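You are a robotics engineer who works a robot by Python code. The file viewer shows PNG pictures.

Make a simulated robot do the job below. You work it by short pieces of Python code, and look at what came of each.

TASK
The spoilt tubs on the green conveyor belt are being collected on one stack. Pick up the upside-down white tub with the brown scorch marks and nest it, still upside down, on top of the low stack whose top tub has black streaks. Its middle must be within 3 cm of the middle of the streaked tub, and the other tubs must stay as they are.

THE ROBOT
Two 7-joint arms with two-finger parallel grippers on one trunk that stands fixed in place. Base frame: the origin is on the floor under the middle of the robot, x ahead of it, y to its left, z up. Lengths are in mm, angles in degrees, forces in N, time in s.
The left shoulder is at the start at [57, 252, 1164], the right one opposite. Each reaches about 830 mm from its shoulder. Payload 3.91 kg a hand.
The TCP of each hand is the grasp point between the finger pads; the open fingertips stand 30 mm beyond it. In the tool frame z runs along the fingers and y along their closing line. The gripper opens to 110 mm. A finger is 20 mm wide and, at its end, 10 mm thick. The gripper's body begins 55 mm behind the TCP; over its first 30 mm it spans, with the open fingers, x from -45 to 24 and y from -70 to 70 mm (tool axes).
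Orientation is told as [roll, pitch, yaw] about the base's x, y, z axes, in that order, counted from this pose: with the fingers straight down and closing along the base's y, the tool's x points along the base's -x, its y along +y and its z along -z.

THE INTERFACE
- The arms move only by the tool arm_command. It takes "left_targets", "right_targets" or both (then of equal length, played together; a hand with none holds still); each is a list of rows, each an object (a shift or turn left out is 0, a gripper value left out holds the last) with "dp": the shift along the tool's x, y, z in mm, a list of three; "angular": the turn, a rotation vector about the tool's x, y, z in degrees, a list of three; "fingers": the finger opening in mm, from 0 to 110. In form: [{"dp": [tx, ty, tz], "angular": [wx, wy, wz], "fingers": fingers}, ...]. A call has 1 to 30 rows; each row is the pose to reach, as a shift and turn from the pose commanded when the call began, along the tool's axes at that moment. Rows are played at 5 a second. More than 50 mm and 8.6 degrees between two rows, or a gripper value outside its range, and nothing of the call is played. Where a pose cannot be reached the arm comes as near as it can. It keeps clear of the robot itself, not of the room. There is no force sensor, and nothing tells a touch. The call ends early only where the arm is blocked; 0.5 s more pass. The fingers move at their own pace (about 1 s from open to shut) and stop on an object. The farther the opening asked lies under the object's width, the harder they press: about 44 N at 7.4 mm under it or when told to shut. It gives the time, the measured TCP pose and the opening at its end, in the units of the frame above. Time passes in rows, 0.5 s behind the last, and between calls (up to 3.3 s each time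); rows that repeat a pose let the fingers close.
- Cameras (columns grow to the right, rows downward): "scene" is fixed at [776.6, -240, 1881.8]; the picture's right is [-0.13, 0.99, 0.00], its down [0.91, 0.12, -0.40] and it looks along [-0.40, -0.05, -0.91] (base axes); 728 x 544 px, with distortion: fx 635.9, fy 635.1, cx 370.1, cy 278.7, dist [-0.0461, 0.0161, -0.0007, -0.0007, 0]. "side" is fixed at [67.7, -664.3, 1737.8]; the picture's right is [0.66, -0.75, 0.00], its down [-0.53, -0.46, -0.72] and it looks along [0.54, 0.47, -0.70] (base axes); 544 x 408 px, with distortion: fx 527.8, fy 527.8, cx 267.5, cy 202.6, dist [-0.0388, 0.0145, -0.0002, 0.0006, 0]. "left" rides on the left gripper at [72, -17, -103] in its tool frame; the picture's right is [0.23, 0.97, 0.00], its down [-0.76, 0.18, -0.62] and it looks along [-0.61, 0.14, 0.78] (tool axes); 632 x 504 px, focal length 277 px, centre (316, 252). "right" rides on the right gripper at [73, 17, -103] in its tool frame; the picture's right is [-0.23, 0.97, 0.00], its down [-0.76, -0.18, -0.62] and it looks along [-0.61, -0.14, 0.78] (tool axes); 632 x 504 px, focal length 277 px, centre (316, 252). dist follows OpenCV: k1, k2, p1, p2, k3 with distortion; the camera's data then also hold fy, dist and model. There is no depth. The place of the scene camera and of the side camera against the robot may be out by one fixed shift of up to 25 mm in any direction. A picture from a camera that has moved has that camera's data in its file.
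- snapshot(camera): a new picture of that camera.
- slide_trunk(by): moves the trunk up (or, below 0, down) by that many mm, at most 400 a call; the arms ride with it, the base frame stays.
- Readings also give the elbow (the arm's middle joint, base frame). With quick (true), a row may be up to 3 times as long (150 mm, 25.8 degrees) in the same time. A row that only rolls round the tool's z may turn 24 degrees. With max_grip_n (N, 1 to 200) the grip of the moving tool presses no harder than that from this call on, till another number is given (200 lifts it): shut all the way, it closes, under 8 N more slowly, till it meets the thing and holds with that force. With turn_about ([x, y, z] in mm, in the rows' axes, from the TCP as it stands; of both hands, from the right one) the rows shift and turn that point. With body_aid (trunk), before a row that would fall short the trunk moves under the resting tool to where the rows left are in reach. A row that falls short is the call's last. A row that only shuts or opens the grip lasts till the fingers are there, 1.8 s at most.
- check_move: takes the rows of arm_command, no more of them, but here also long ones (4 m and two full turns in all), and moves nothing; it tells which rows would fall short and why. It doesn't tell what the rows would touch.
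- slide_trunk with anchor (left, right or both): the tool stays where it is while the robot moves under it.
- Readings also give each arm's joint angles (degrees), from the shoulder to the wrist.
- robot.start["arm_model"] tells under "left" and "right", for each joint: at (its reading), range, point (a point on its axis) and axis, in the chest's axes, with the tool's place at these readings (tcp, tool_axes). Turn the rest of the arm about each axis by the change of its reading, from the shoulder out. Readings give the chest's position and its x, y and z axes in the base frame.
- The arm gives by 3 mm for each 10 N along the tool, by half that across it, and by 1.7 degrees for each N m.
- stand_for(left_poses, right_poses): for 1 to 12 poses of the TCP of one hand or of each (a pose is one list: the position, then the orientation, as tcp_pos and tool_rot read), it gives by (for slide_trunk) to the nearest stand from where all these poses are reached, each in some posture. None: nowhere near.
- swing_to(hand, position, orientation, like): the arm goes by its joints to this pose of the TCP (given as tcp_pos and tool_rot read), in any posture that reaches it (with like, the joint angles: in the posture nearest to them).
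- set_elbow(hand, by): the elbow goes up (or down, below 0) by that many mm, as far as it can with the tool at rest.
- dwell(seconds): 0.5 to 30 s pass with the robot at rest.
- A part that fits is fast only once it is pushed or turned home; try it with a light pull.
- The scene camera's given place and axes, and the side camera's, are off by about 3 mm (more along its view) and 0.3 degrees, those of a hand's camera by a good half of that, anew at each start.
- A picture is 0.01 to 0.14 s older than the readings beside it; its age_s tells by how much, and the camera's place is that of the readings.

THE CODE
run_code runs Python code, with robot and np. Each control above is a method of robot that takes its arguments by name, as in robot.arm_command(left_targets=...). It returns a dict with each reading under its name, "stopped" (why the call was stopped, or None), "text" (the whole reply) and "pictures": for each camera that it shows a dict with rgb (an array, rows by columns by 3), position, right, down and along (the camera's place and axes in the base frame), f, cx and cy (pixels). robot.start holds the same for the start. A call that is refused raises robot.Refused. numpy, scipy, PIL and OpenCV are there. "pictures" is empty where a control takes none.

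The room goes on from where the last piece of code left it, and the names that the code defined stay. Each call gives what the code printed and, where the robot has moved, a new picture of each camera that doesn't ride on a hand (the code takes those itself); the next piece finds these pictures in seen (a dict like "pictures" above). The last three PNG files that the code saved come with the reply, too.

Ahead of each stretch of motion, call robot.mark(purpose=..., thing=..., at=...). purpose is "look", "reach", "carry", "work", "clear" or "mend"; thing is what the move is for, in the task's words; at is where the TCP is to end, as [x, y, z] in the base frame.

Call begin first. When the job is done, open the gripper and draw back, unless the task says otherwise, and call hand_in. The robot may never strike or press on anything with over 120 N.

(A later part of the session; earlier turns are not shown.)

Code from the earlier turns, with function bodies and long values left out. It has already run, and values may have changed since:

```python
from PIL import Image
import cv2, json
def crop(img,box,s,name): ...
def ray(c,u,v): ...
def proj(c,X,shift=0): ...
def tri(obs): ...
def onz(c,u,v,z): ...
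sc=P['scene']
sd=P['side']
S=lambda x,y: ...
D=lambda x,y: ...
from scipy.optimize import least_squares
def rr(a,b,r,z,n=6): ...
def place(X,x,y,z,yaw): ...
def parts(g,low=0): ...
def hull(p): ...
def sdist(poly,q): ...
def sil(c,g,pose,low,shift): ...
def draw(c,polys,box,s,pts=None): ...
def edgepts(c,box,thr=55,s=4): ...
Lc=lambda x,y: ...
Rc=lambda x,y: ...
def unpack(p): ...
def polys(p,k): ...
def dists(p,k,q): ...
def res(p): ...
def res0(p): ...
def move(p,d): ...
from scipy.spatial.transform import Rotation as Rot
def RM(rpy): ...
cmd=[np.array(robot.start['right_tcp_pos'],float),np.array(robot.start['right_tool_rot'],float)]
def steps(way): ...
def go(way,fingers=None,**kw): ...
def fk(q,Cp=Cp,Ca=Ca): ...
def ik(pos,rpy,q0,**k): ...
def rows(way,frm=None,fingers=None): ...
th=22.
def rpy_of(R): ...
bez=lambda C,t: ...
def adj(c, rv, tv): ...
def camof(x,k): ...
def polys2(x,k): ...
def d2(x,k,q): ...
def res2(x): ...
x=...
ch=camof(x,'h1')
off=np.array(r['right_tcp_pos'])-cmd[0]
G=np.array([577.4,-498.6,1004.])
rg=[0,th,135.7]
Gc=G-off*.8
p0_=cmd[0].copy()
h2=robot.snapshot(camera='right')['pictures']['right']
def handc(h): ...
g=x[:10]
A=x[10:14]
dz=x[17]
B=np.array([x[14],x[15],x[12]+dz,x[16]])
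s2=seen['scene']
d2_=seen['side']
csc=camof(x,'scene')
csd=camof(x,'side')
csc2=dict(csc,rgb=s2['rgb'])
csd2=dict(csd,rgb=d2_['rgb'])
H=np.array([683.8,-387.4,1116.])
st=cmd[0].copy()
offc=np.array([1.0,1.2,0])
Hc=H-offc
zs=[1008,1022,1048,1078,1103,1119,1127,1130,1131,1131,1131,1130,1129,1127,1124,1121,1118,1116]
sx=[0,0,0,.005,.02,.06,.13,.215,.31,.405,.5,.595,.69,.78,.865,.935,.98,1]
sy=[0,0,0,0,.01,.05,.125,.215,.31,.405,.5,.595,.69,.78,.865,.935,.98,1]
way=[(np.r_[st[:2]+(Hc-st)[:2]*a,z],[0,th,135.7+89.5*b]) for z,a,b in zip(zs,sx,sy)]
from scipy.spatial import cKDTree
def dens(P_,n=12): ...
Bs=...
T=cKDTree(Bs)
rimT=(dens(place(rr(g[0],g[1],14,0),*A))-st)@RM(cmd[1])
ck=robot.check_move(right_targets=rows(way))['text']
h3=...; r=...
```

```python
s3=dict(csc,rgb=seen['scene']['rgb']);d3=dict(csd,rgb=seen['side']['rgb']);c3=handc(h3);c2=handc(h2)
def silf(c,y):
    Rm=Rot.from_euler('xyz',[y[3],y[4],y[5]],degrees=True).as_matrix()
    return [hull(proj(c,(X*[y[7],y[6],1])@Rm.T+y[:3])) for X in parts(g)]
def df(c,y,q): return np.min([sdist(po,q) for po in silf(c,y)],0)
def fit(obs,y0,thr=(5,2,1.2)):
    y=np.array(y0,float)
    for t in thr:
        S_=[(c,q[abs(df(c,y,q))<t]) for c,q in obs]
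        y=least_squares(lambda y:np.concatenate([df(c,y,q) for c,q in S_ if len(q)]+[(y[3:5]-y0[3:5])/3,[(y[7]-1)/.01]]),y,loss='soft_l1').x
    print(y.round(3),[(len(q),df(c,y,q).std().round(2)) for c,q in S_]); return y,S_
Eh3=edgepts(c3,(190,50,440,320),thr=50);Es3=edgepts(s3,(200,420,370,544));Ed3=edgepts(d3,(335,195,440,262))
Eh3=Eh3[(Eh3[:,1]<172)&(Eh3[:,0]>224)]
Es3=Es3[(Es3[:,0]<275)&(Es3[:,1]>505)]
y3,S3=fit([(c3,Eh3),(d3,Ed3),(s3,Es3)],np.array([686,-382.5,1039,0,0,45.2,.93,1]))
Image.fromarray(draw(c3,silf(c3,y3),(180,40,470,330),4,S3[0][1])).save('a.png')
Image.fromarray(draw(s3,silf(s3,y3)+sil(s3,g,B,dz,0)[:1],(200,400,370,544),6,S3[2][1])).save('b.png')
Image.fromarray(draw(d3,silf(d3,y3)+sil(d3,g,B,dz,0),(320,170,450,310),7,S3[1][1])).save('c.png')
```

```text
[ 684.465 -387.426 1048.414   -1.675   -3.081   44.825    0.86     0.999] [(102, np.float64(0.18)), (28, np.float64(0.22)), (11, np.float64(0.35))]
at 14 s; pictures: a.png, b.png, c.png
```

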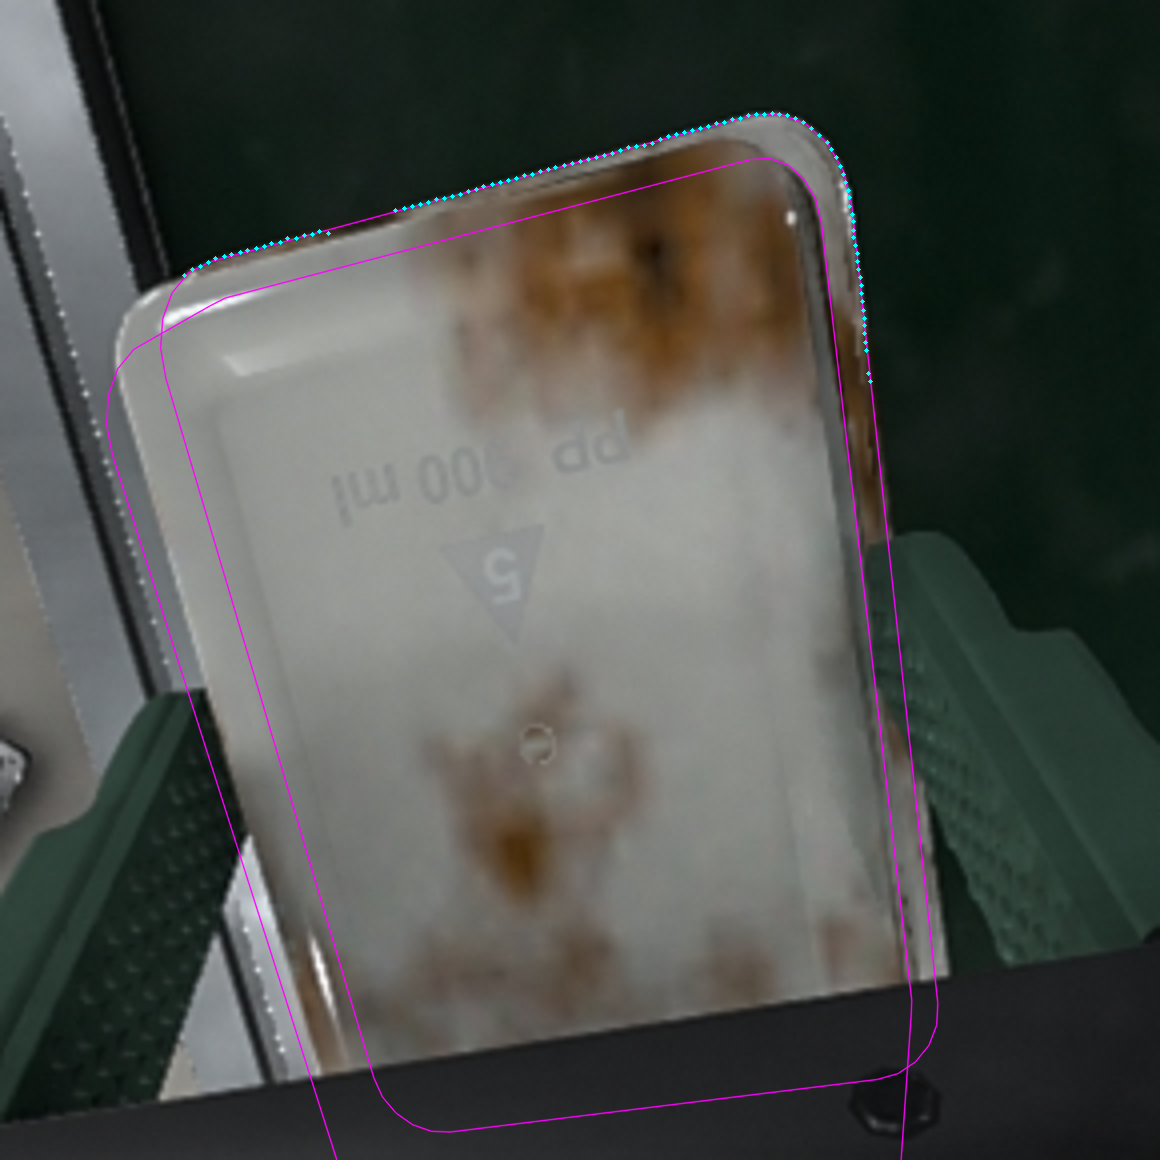

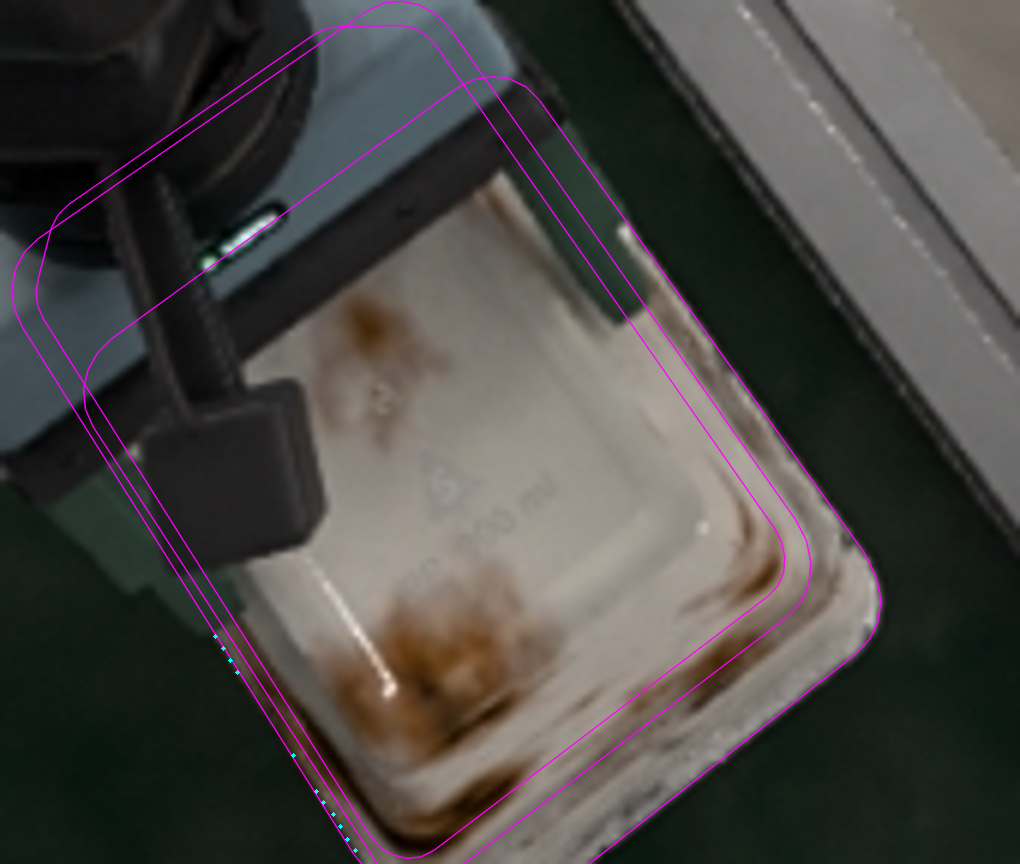

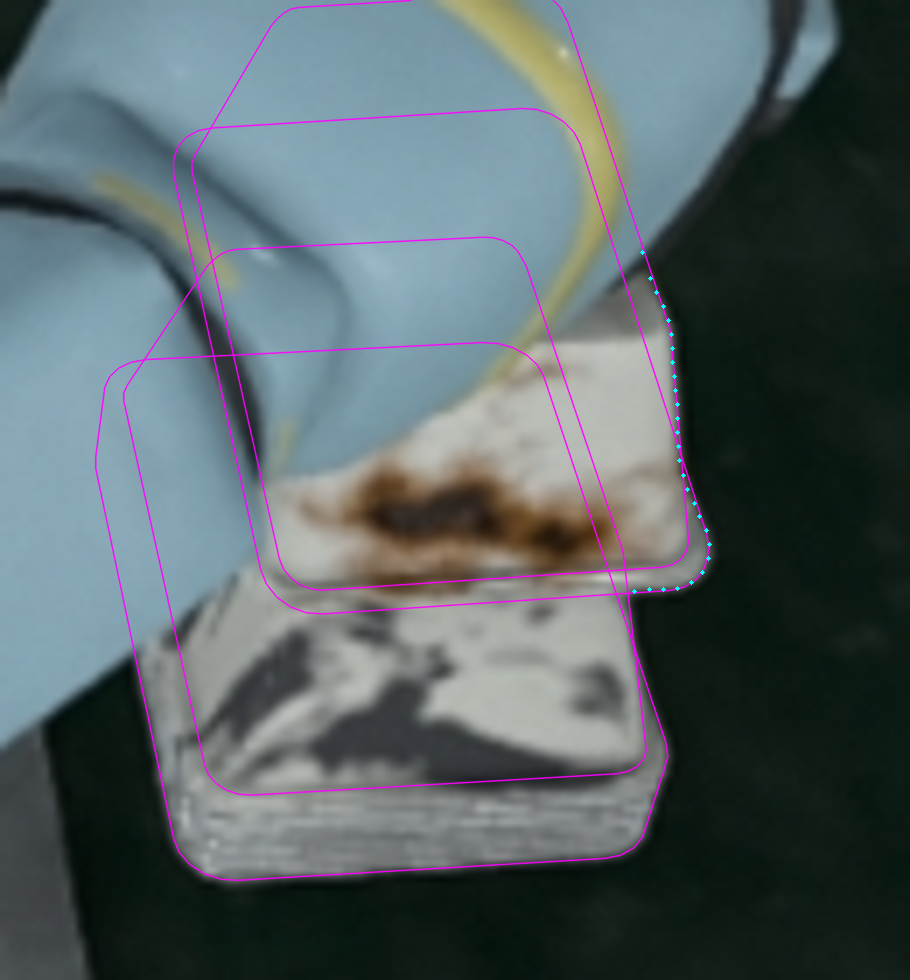

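```python
Hp=lambda a,b:np.array([180+(a+.5)/4-.5,40+(b+.5)/4-.5])
Sp=lambda a,b:np.array([200+(a+.5)/6-.5,400+(b+.5)/6-.5])
print('centre mark',tri([(c3,*Hp(537,745)),(s3,*Sp(381,400))]),'five',tri([(c3,*Hp(502,575)),(s3,*Sp(446,486))]))
print('at grasp',onz(c2,*Hp(535,750),998.4),'before',onz(ch,(951+.5)/3-.5,40+(437+.5)/3-.5,998.4))
Eh=np.vstack([Eh3,[Hp(*k) for k in [(116,350),(128,305),(150,288),(135,440),(170,560),(205,675),(270,920),(315,1060),(915,760),(932,860),(947,965)]]])
Es=np.vstack([Es3,[Sp(*k) for k in [(838,570),(815,618)]]])
def fit2(obs,y0,extra):
    s=least_squares(lambda y:np.concatenate([df(c,y,q) for c,q in obs]+[(y[3:5])/2,[(y[7]-1)/.01],extra(y)]),y0,loss='soft_l1');y=s.x
    print(y.round(3),[df(c,y,q).std().round(2) for c,q in obs]);return y
def ex(y):
    Rm=Rot.from_euler('xyz',y[3:6],degrees=True).as_matrix(); X=y[:3]+Rm@[0,0,g[7]]
    return np.r_[proj(c3,X)[0]-Hp(537,745),proj(s3,X)[0]-Sp(381,400)]*2
y3=fit2([(c3,Eh),(s3,Es),(d3,S3[1][1])],np.array([686,-382.5,1040,0,0,45.2,.9,1]),ex)
Image.fromarray(draw(c3,silf(c3,y3),(180,40,470,330),4,Eh)).save('a.png')
Image.fromarray(draw(s3,silf(s3,y3),(200,400,370,544),6,Es)).save('b.png')
```

```text
centre mark (array([ 685.9, -384.1, 1099.1]), [0.2, 0.2]) five (array([ 700.7, -368.5, 1096.8]), [0.7, 0.7])
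at grasp [ 579.5347542  -502.34604383  998.4       ] before [ 580.42962473 -501.57643073  998.4       ]
[ 686.807 -384.239 1039.464   -0.431    1.063   44.972    0.914    0.998] [np.float64(0.36), np.float64(0.31), np.float64(0.23)]
at 14 s; pictures: a.png, b.png
```

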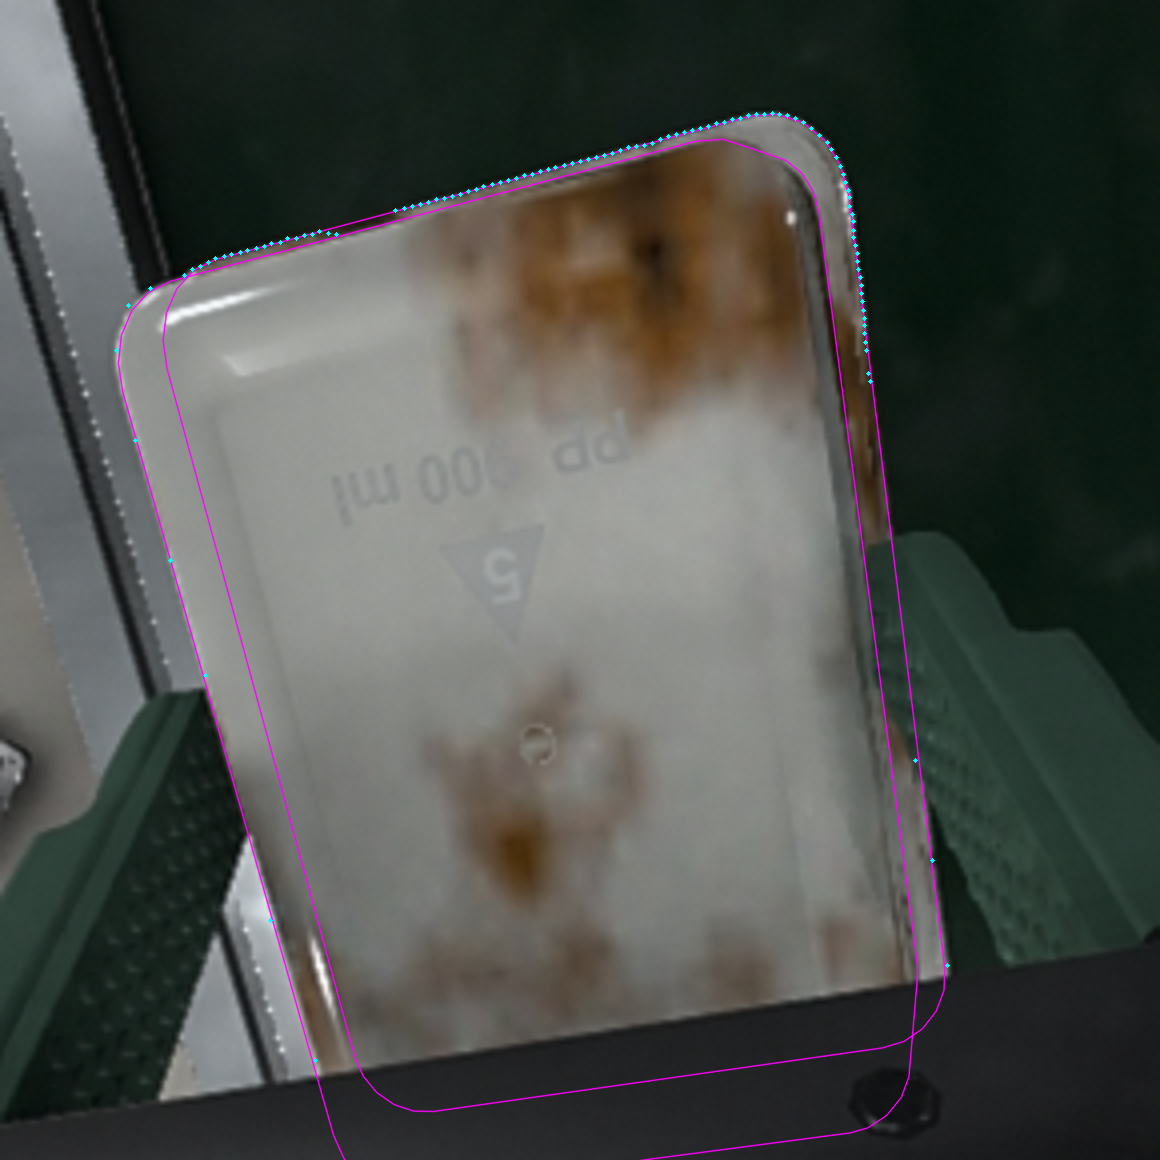

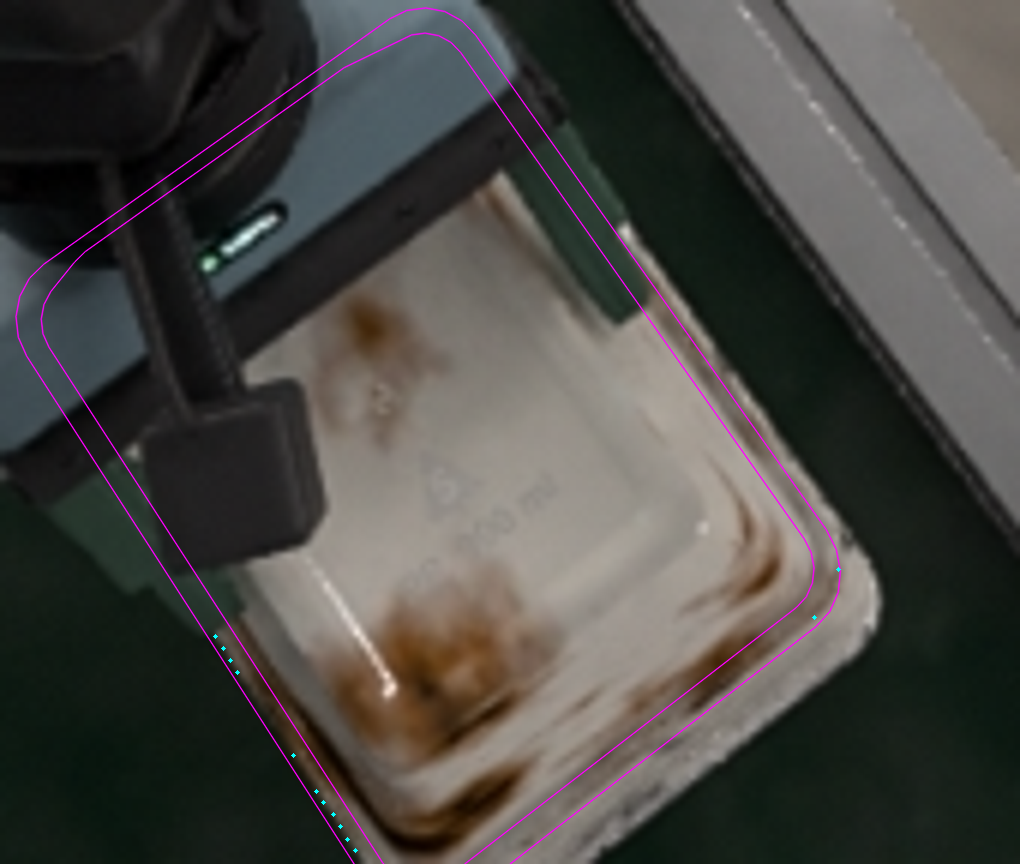

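```python
c0=cmd[0].copy(); ro=cmd[1].copy()
zs=[1110,1096,1079,1066,1058,1050,1045,1043]
way=[(np.r_[c0[0]+.4,c0[1]+.2,z],ro) for z in zs]
ck=robot.check_move(right_targets=rows(way))['text'];print(ck)
if ck.startswith('every'):
    robot.mark(purpose='carry',thing='the white tub with the brown scorch marks',at=[683.5,-386.5,1043])
    r=go(way,fingers=[0,0,0,0,94,94,94,94])
    h4=robot.snapshot(camera='right')['pictures']['right'];c4=handc(h4)
    s4=dict(csc,rgb=seen['scene']['rgb']);d4=dict(csd,rgb=seen['side']['rgb'])
    yy=np.array([687.2,-384,967,0,0,45.2,.98,1])
    Image.fromarray(draw(c4,silf(c4,yy),(180,40,470,330),4)).save('a.png')
    Image.fromarray(draw(d4,silf(d4,yy)+sil(d4,g,B,dz,0)[:1],(320,170,450,310),7)).save('b.png')
```

```text
every row is in reach
time: 15.5
left_tcp_pos: [363.9, -29.3, 1273.8]
left_tool_rot: [0.0, 0.0, 0.1]
left_grip_width: 110.0
left_joint angles: [142.7, 3.9, -68.0, 84.2, -61.8, 113.9, -88.0]
left_elbow: [347.1, 246.4, 1326.7]
right_tcp_pos: [683.9, -385.9, 1042.9]
right_tool_rot: [0.2, 22.2, -134.7]
right_grip_width: 94.4
right_joint angles: [-44.6, 142.3, 52.6, 49.8, -46.4, 66.5, -44.4]
right_elbow: [323.0, -436.0, 1239.0]
right joints allow a turn about the tool's z of: [220.0, -130.0]
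trunk travel left (down, up): [-425.0, 89.0]
chest position: [39.3, -0.3, 1166.6]
chest axes: [[0.9096, 0.0, -0.4155], [0.0, 1.0, 0.0], [0.4155, 0.0, 0.9096]]
at 16 s; pictures: scene, side, a.png, b.png
```

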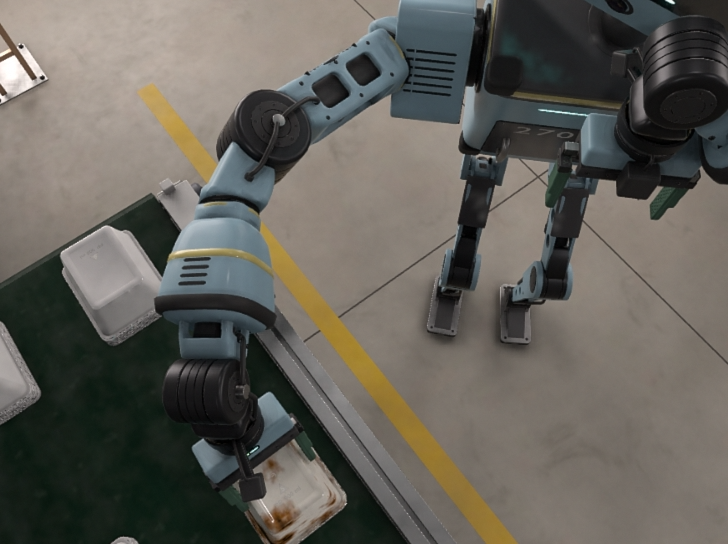

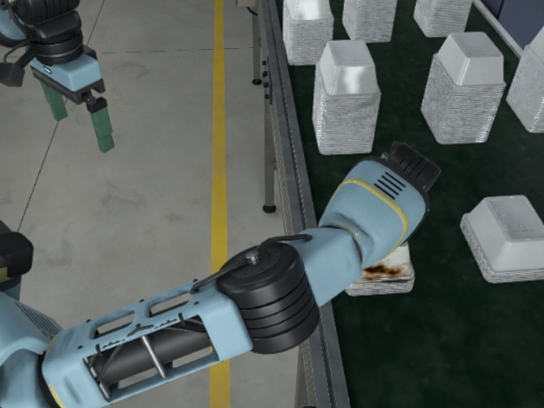

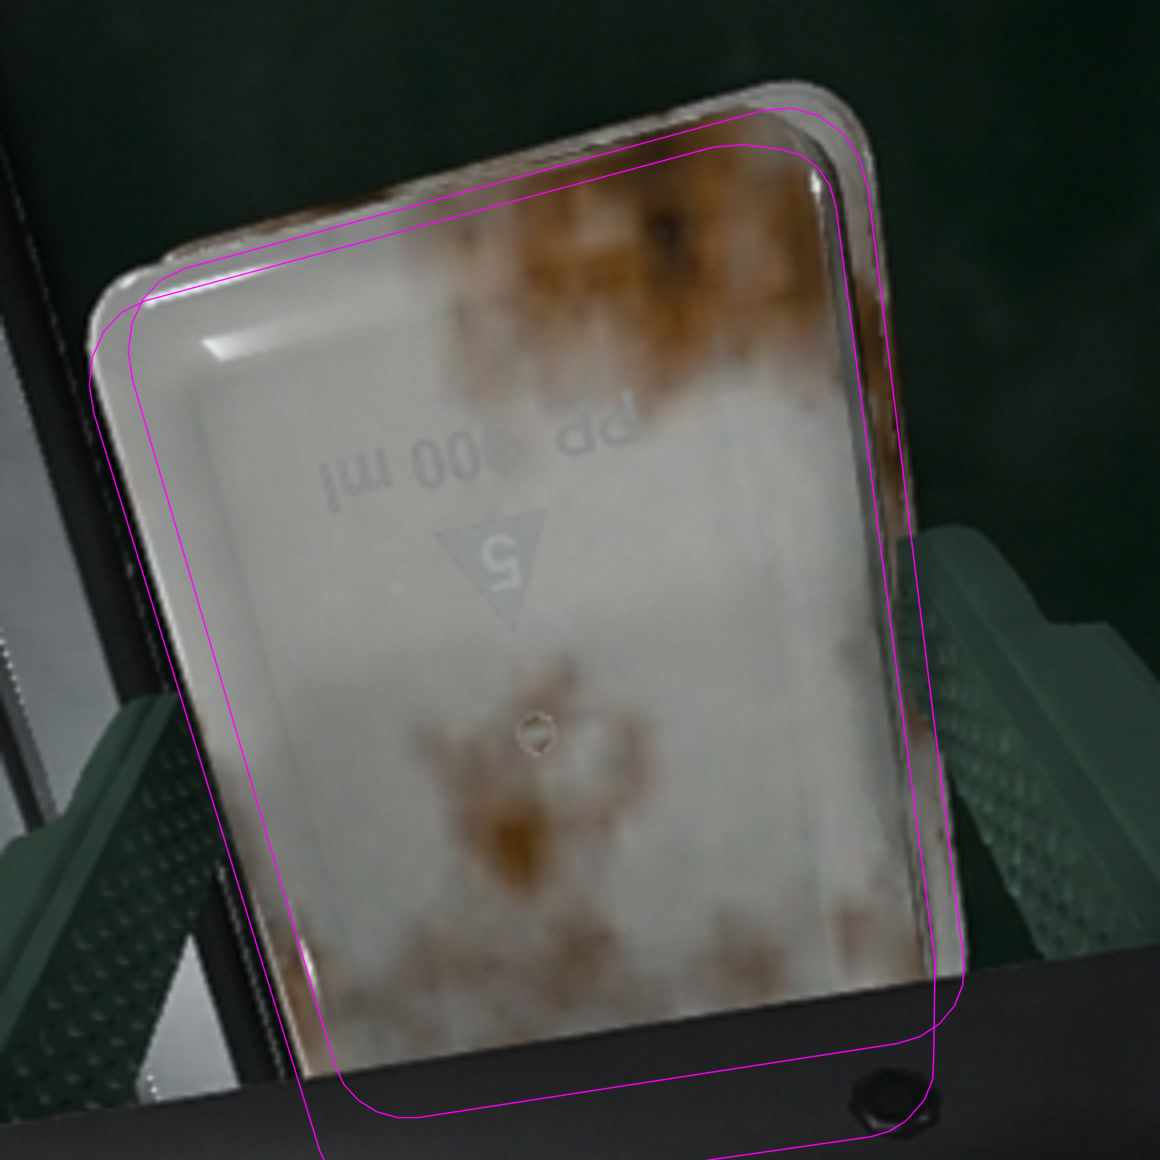

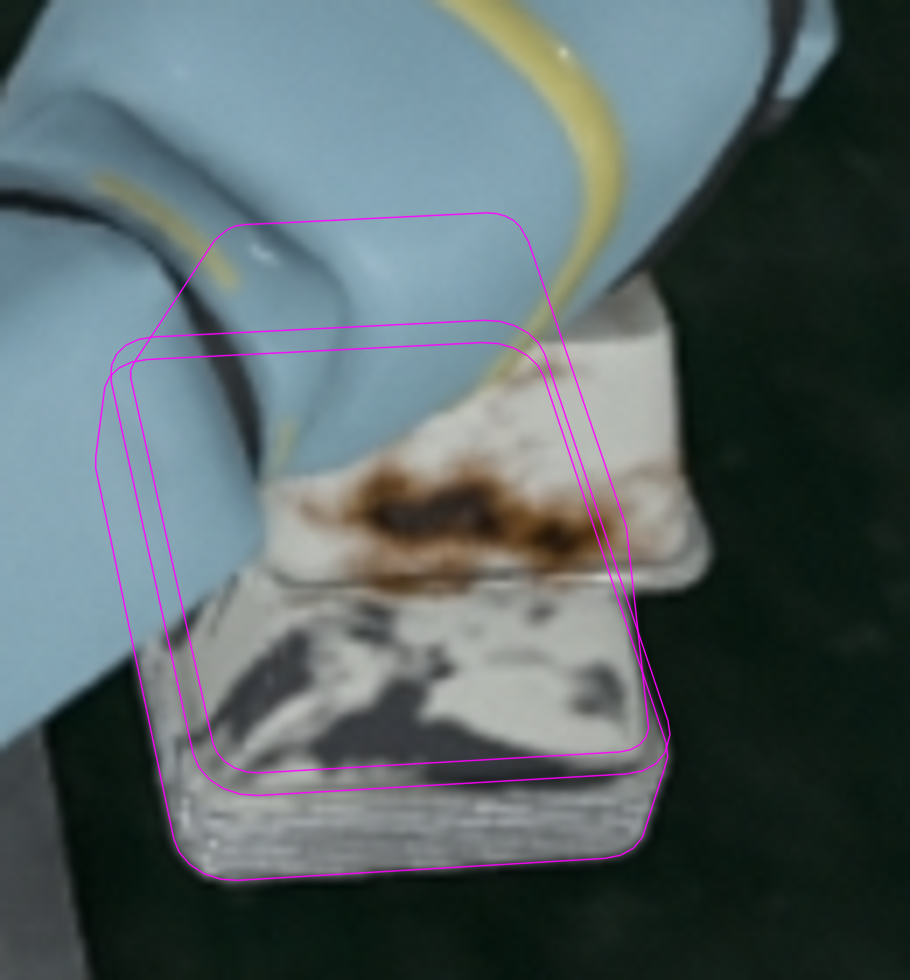

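```python
s4=dict(csc,rgb=seen['scene']['rgb']);d4=dict(csd,rgb=seen['side']['rgb'])
Eh4=edgepts(c4,(190,50,440,320),thr=50); Eh4=Eh4[(Eh4[:,1]<172)&(Eh4[:,0]>200)]
Eh4=np.vstack([Eh4,[Hp(*k) for k in [(89,330),(102,285),(185,690),(290,1030),(940,780),(966,960)]]])
Eh4=Eh4[abs(df(c4,yy,Eh4))<12]
def ex4(y):
    Rm=Rot.from_euler('xyz',y[3:6],degrees=True).as_matrix(); X=y[:3]+Rm@[0,0,g[7]]
    return np.r_[proj(c4,X)[0]-Hp(536,734)]*2
y4=fit2([(c4,Eh4)],yy,ex4)
Image.fromarray(draw(d4,silf(d4,y4)[:1],(320,220,440,310),9)).save('b.png')
Image.fromarray(draw(s4,silf(s4,y4)[:1],(200,400,370,544),6)).save('c.png')
```

```text
[ 690.613 -382.678  969.088   -0.12     0.078   45.086    0.967    0.994] [np.float64(0.31)]
at 16 s; pictures: b.png, c.png
```

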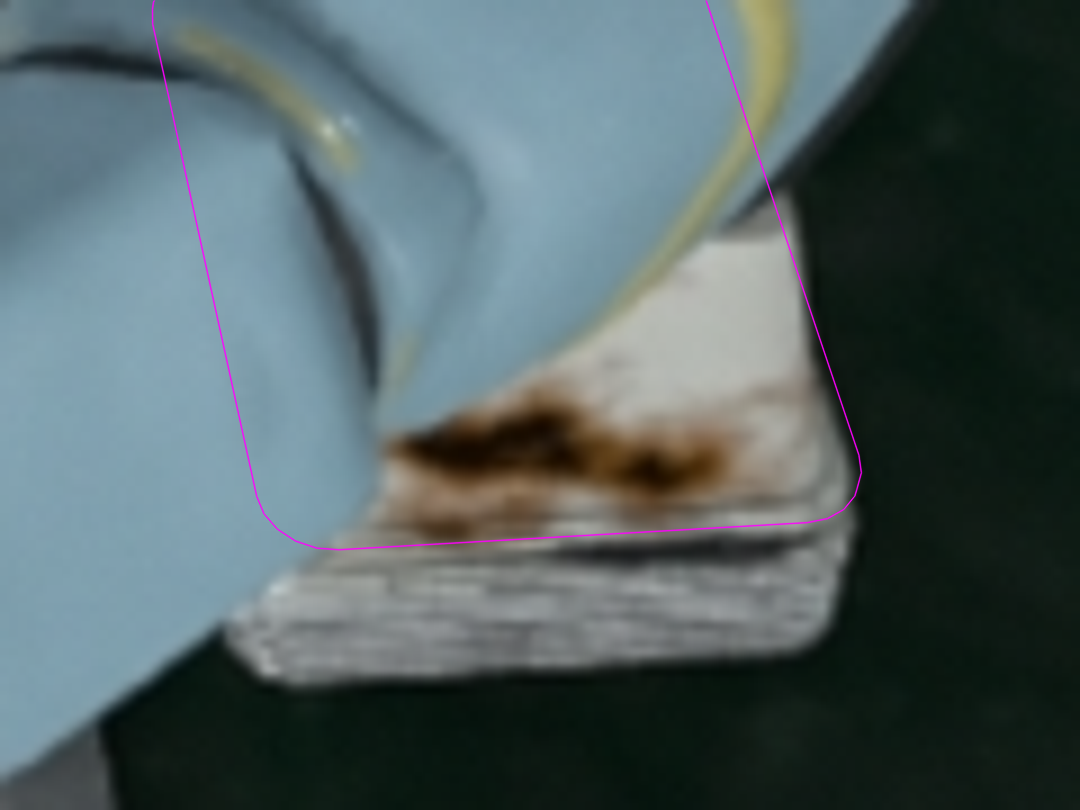

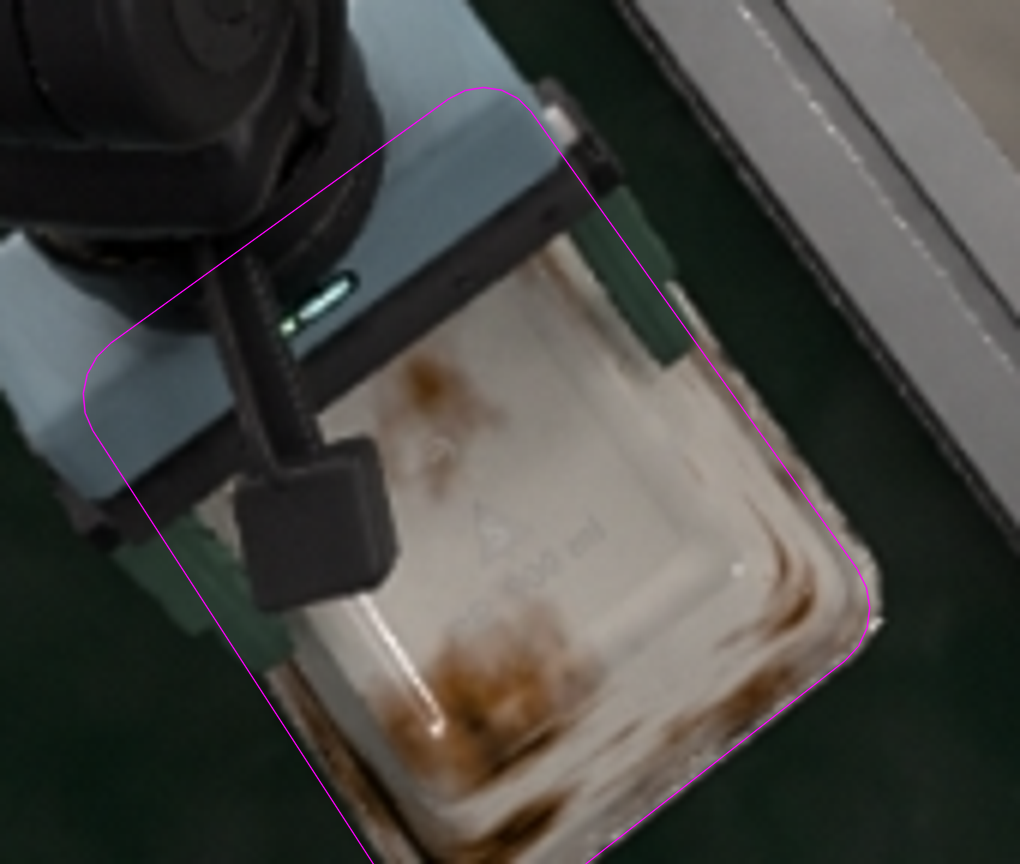

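```python
c0=cmd[0].copy(); ro=cmd[1].copy(); zt=RM(ro)[:,2]
end=np.array([575.,-440,1180])
C=[c0,c0-80*zt,end+[45,12,-25],end]
u=[.05,.17,.33,.5,.67,.83,.95,1]
way=[(c0,ro),(c0,ro)]+[(bez(C,t),ro) for t in u]
print(steps(way),[a.round(0).tolist() for a,b in way])
ck=robot.check_move(right_targets=rows(way))['text'];print(ck)
if ck.startswith('every'):
    robot.mark(purpose='clear',thing='the white tub with the brown scorch marks',at=end.tolist())
    r=go(way,fingers=110)
    h5=robot.snapshot(camera='right')['pictures']['right'];c5=handc(h5)
    Image.fromarray(draw(c5,[],(0,0,632,400),2)).save('a.png')
```

```text
[(0.0, 0.0), (0.0, 0.0), (11.8, 0.0), (26.7, 0.0), (32.6, 0.0), (31.8, 0.0), (29.8, 0.0), (26.7, 0.0), (19.4, 0.0), (8.0, 0.0)] [[683.0, -388.0, 1043.0], [683.0, -388.0, 1043.0], [680.0, -392.0, 1054.0], [671.0, -399.0, 1078.0], [656.0, -408.0, 1105.0], [638.0, -418.0, 1130.0], [618.0, -426.0, 1150.0], [598.0, -433.0, 1166.0], [582.0, -438.0, 1176.0], [575.0, -440.0, 1180.0]]
every row is in reach
time: 18.2
left_tcp_pos: [364.0, -29.2, 1273.7]
left_tool_rot: [0.0, 0.0, 0.1]
left_grip_width: 110.0
left_joint angles: [142.6, 4.0, -68.1, 84.2, -61.8, 113.9, -88.0]
left_elbow: [347.1, 246.4, 1326.7]
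right_tcp_pos: [573.6, -438.8, 1179.8]
right_tool_rot: [0.0, 21.9, -134.8]
right_grip_width: 110.4
right_joint angles: [-19.1, 126.4, 49.0, 70.2, -52.5, 80.0, -36.9]
right_elbow: [221.8, -507.0, 1302.6]
right joints allow a turn about the tool's z of: [230.0, -140.0]
trunk travel left (down, up): [-421.0, 93.0]
chest position: [39.3, -0.2, 1166.9]
chest axes: [[0.9098, -0.0001, -0.4151], [0.0001, 1.0, -0.0001], [0.4151, 0.0, 0.9098]]
at 18 s; pictures: scene, side, a.png
```

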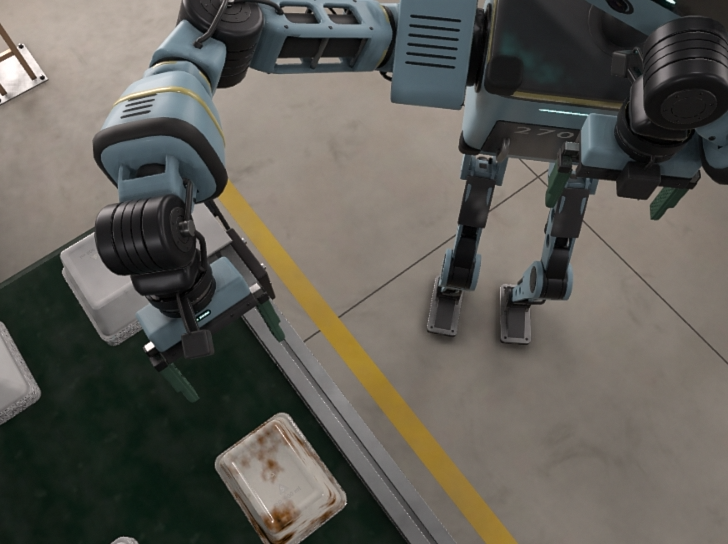

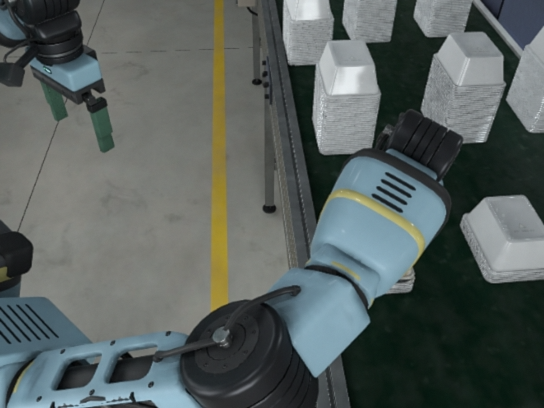

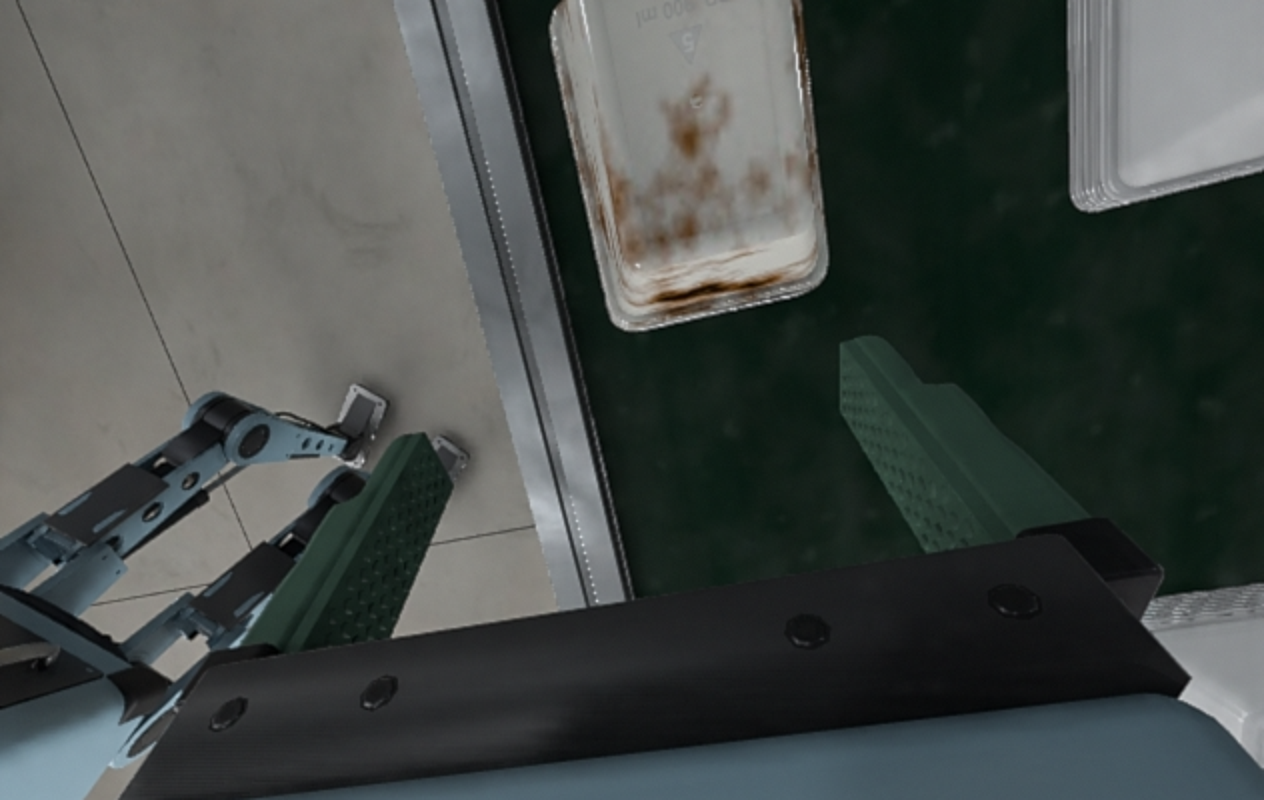

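```python
s5=dict(csc,rgb=seen['scene']['rgb']);d5=dict(csd,rgb=seen['side']['rgb'])
l5=robot.snapshot(camera='left')['pictures']['left']; cl5=adj(l5,x[33:36],x[36:39])
obs=[(s5,edgepts(s5,(200,400,360,544))),(c5,edgepts(c5,(265,0,430,180),thr=50)),(cl5,edgepts(cl5,(0,170,140,300)))]
def pl(c,y): return silf(c,y)+sil(c,g,B,dz,0)[:1]
def dd(c,y,q): return np.min([sdist(po,q) for po in pl(c,y)],0)
y=np.array([687.2,-384,962,0,0,45.2,1,1.])
for t in (4,2,1.2):
    ob=[(c,q[abs(dd(c,y,q))<t]) for c,q in obs]
    y=least_squares(lambda y:np.concatenate([dd(c,y,q) for c,q in ob]+[y[3:5]/3,[(y[7]-1)/.01,(y[6]-1)/.03]]),y,loss='soft_l1').x
print(y.round(2),'streaked',B.round(1),[(len(q),dd(c,y,q).std().round(2)) for c,q in ob])
Image.fromarray(np.hstack([draw(cl5,pl(cl5,y),(0,160,140,300),5),draw(dict(cl5,rgb=s_left['rgb']),[],(0,160,140,300),5)])).save('a.png')
Image.fromarray(np.hstack([draw(s5,[],(200,400,360,544),5),draw(c5,[],(265,16,425,160),5)])).save('b.png')
dif=lambda a,b:np.clip(np.abs(a.astype(int)-b)*3,0,255).astype(np.uint8)
Image.fromarray(np.hstack([dif(s5['rgb'],sc['rgb']),np.pad(dif(d5['rgb'],sd['rgb']),((0,136),(0,0),(0,0)))])).save('c.png')
```

```text
[ 689.8  -382.55  970.35   -1.59    0.15   45.18    0.96    1.01] streaked [ 687.2 -384.   957.8   45.2] [(140, np.float64(0.56)), (184, np.float64(0.51)), (62, np.float64(0.32))]
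at 18 s; pictures: a.png, b.png, c.png
```

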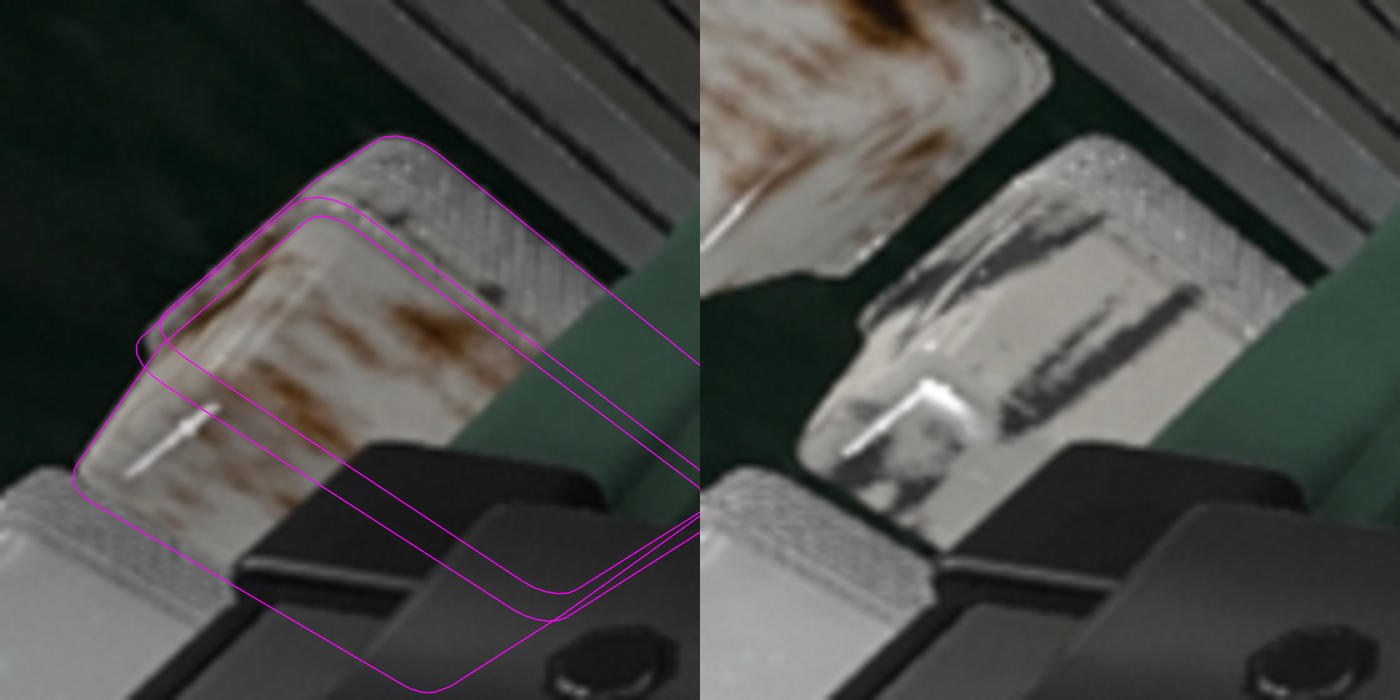

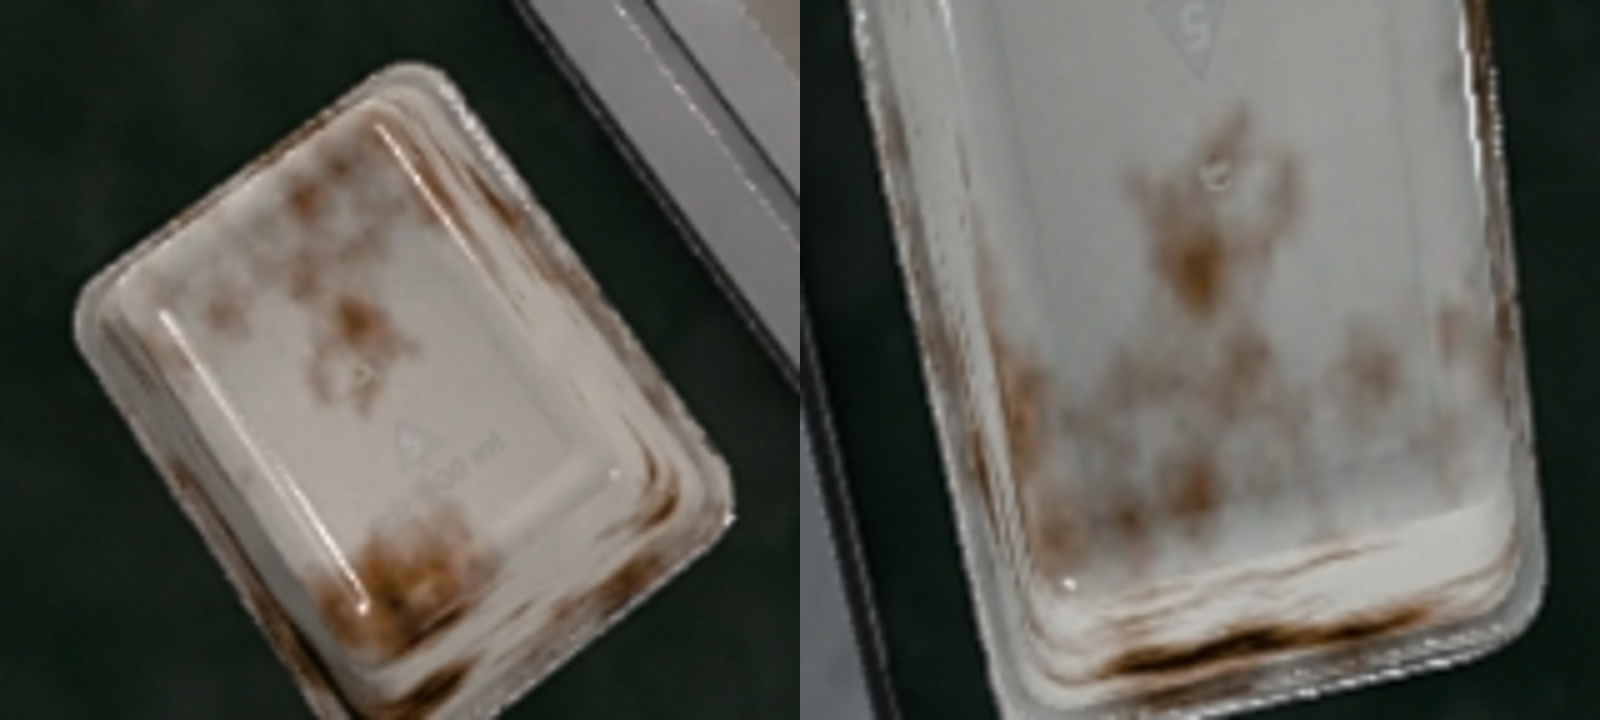

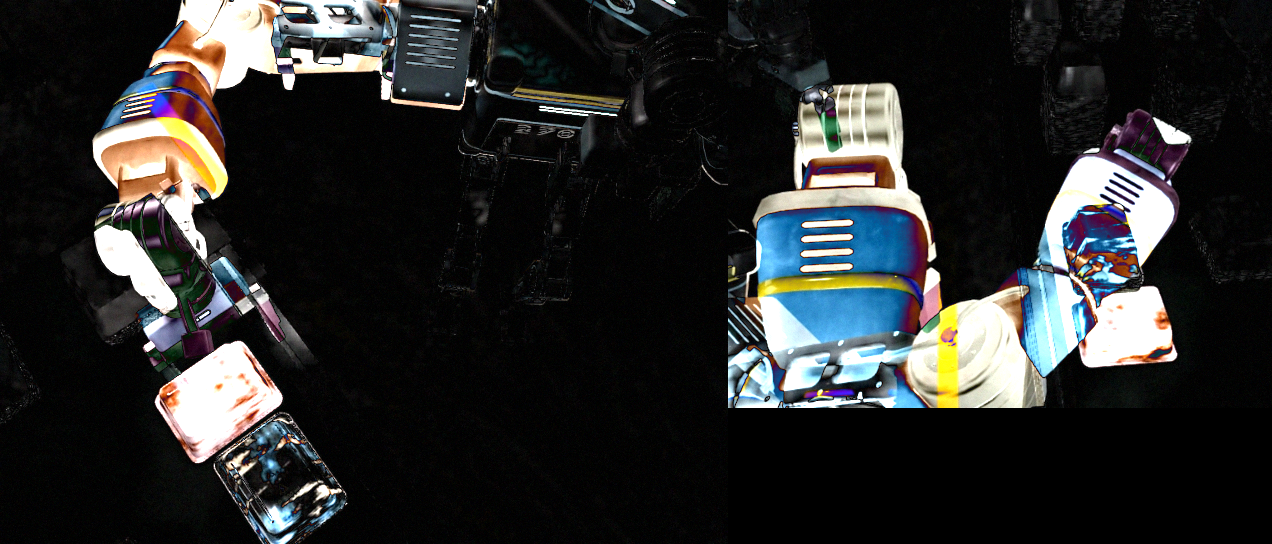

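```python
def ortho(c,ctr,yaw,s=4):
    a,b=np.meshgrid(np.arange(-70,70,1/s),np.arange(-55,55,1/s))
    X=place(np.c_[a.ravel(),b.ravel(),0*a.ravel()],*ctr,yaw); uv=proj(c,X).astype(np.float32)
    return cv2.remap(c['rgb'],uv[:,0].reshape(a.shape),uv[:,1].reshape(a.shape),cv2.INTER_CUBIC)
def feat(im):
    f=im.astype(np.float32); return cv2.GaussianBlur((f[...,0]-f[...,2])/(f.sum(2)+10),(0,0),2)
ref=ortho(ch,[580.4,-501.5,998.4],-44.3)
ims=[ref]
for nm,c,ctr,yaw in [('start scene',csc,[580.4,-501.5,998.4],-44.3),('h2',c2,[579.5,-502.3,998.4],-44.3),('h3',c3,[687.5,-383,1107],45),('h4',c4,[690,-383,1037],45.1),('h5',c5,[690,-383,1037],45.1),('scene5',s5,[690,-383,1037],45.1)]:
    o=ortho(c,ctr,yaw); W=np.eye(2,3,dtype=np.float32)
    m=np.zeros(o.shape[:2],np.uint8); m[90:350,70:(330 if nm=='h5' else 490)]=1
    m[(o.astype(int).sum(2)<120)]=0; m=cv2.erode(m,np.ones((15,15),np.uint8))
    try:
        cc,W=cv2.findTransformECC(feat(ref),feat(o),W,cv2.MOTION_AFFINE,(3,200,1e-6),m,1)
        print(nm,round(cc,3),'length',W[0,0].round(3),'width',W[1,1].round(3),'centre',((W@[280,220,1]-[280,220])/4).round(1))
    except Exception as e: print(nm,'fail')
    ims.append(o)
Image.fromarray(np.vstack([np.hstack([ims[0],ims[1],ims[3]]),np.hstack(ims[4:7])])).save('a.png')
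print(tri([(c5,265+(1216-800+.5)/5-.5,16+(174+.5)/5-.5),(s5,200+(361+.5)/5-.5,400+(374+.5)/5-.5)]))
```

```text
start scene 0.961 length 0.999 width 1.075 centre [-0.7  1.4]
h2 0.973 length 0.993 width 0.93 centre [-0.2  0.2]
h3 0.994 length 0.997 width 0.915 centre [-0.4 -0.5]
h4 0.996 length 0.984 width 0.95 centre [ 0.8 -0. ]
h5 0.996 length 1.006 width 0.976 centre [-0.7  0.7]
scene5 0.978 length 1.005 width 0.96 centre [-0.4  3.4]
(array([ 688.1, -382.9, 1038.1]), [0.8, 0.8])
at 18 s; pictures: a.png
```

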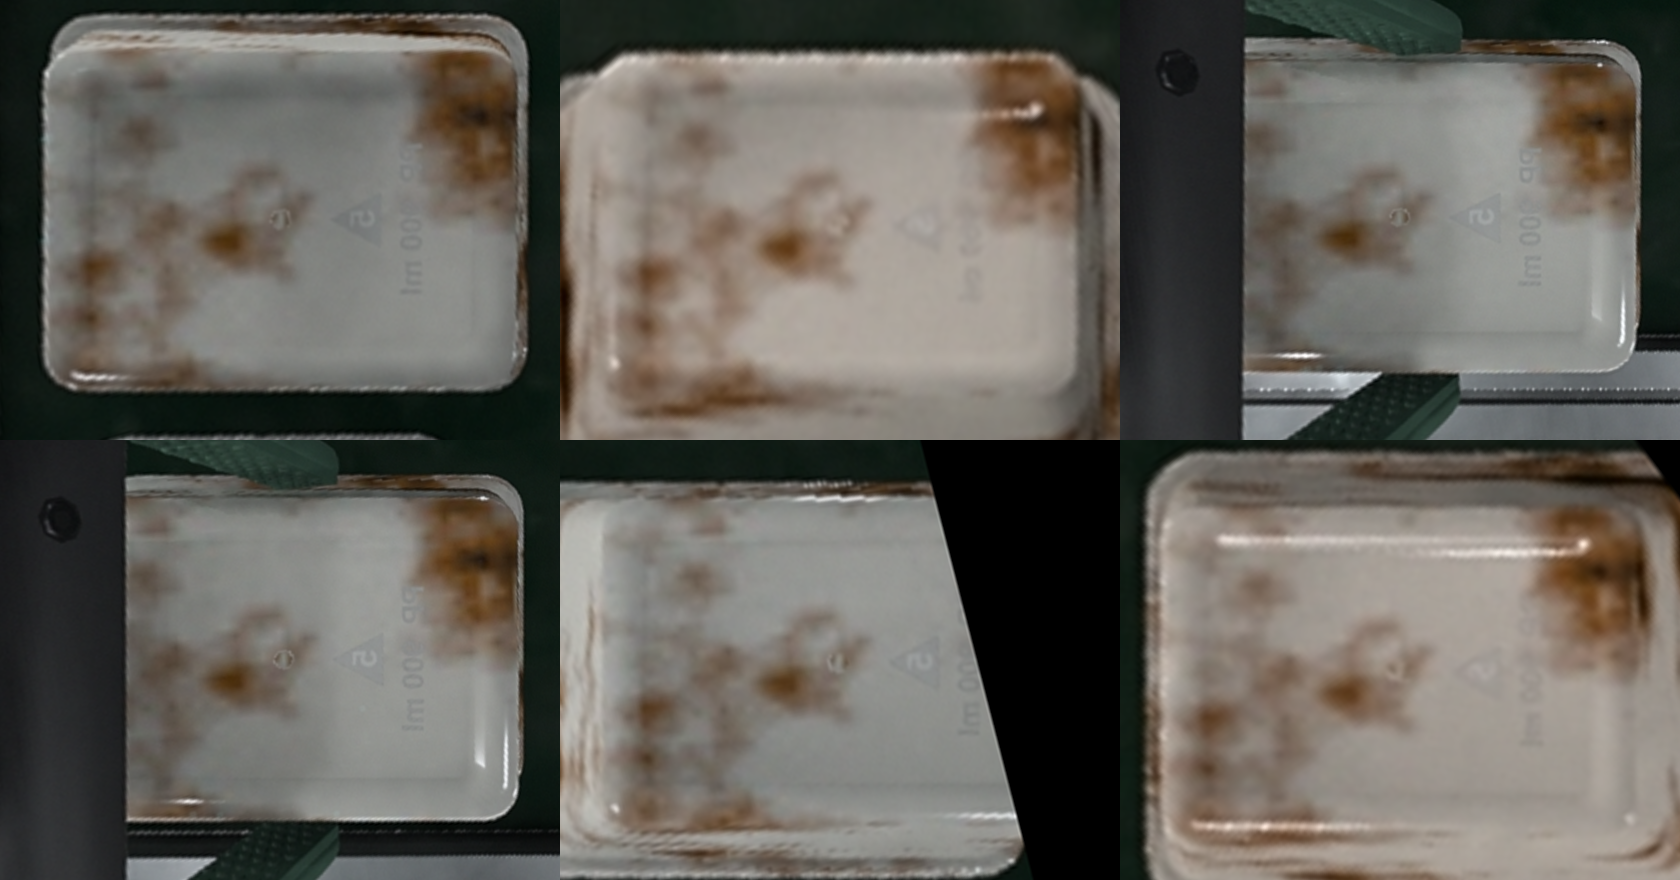

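```python
rr_=robot.dwell(seconds=3);print(rr_['time'])
h6=robot.snapshot(camera='right')['pictures']['right'];c6=handc(h6)
s6=dict(csc,rgb=robot.snapshot(camera='scene')['pictures']['scene']['rgb'])
for nm,c in [('h5',c5),('h6',c6)]:
    o=ortho(c,[689,-383,1038],45.1); W=np.eye(2,3,dtype=np.float32)
    m=np.zeros(o.shape[:2],np.uint8); m[90:350,70:330]=1
    cc,W=cv2.findTransformECC(feat(ref),feat(o),W,cv2.MOTION_AFFINE,(3,200,1e-6),m,1)
    print(nm,round(cc,3),'length',W[0,0].round(3),'width',W[1,1].round(3),'centre',((W@[280,220,1]-[280,220])/4).round(1))
Image.fromarray(np.hstack([draw(s6,[],(200,400,360,544),5),draw(c6,[],(265,16,425,160),5)])).save('b.png')
```

```text
21.2
h5 0.995 length 1.001 width 0.97 centre [-0.3  0.1]
h6 0.995 length 1.0 width 0.97 centre [-0.2  0.3]
at 21 s; pictures: scene, side, b.png
```

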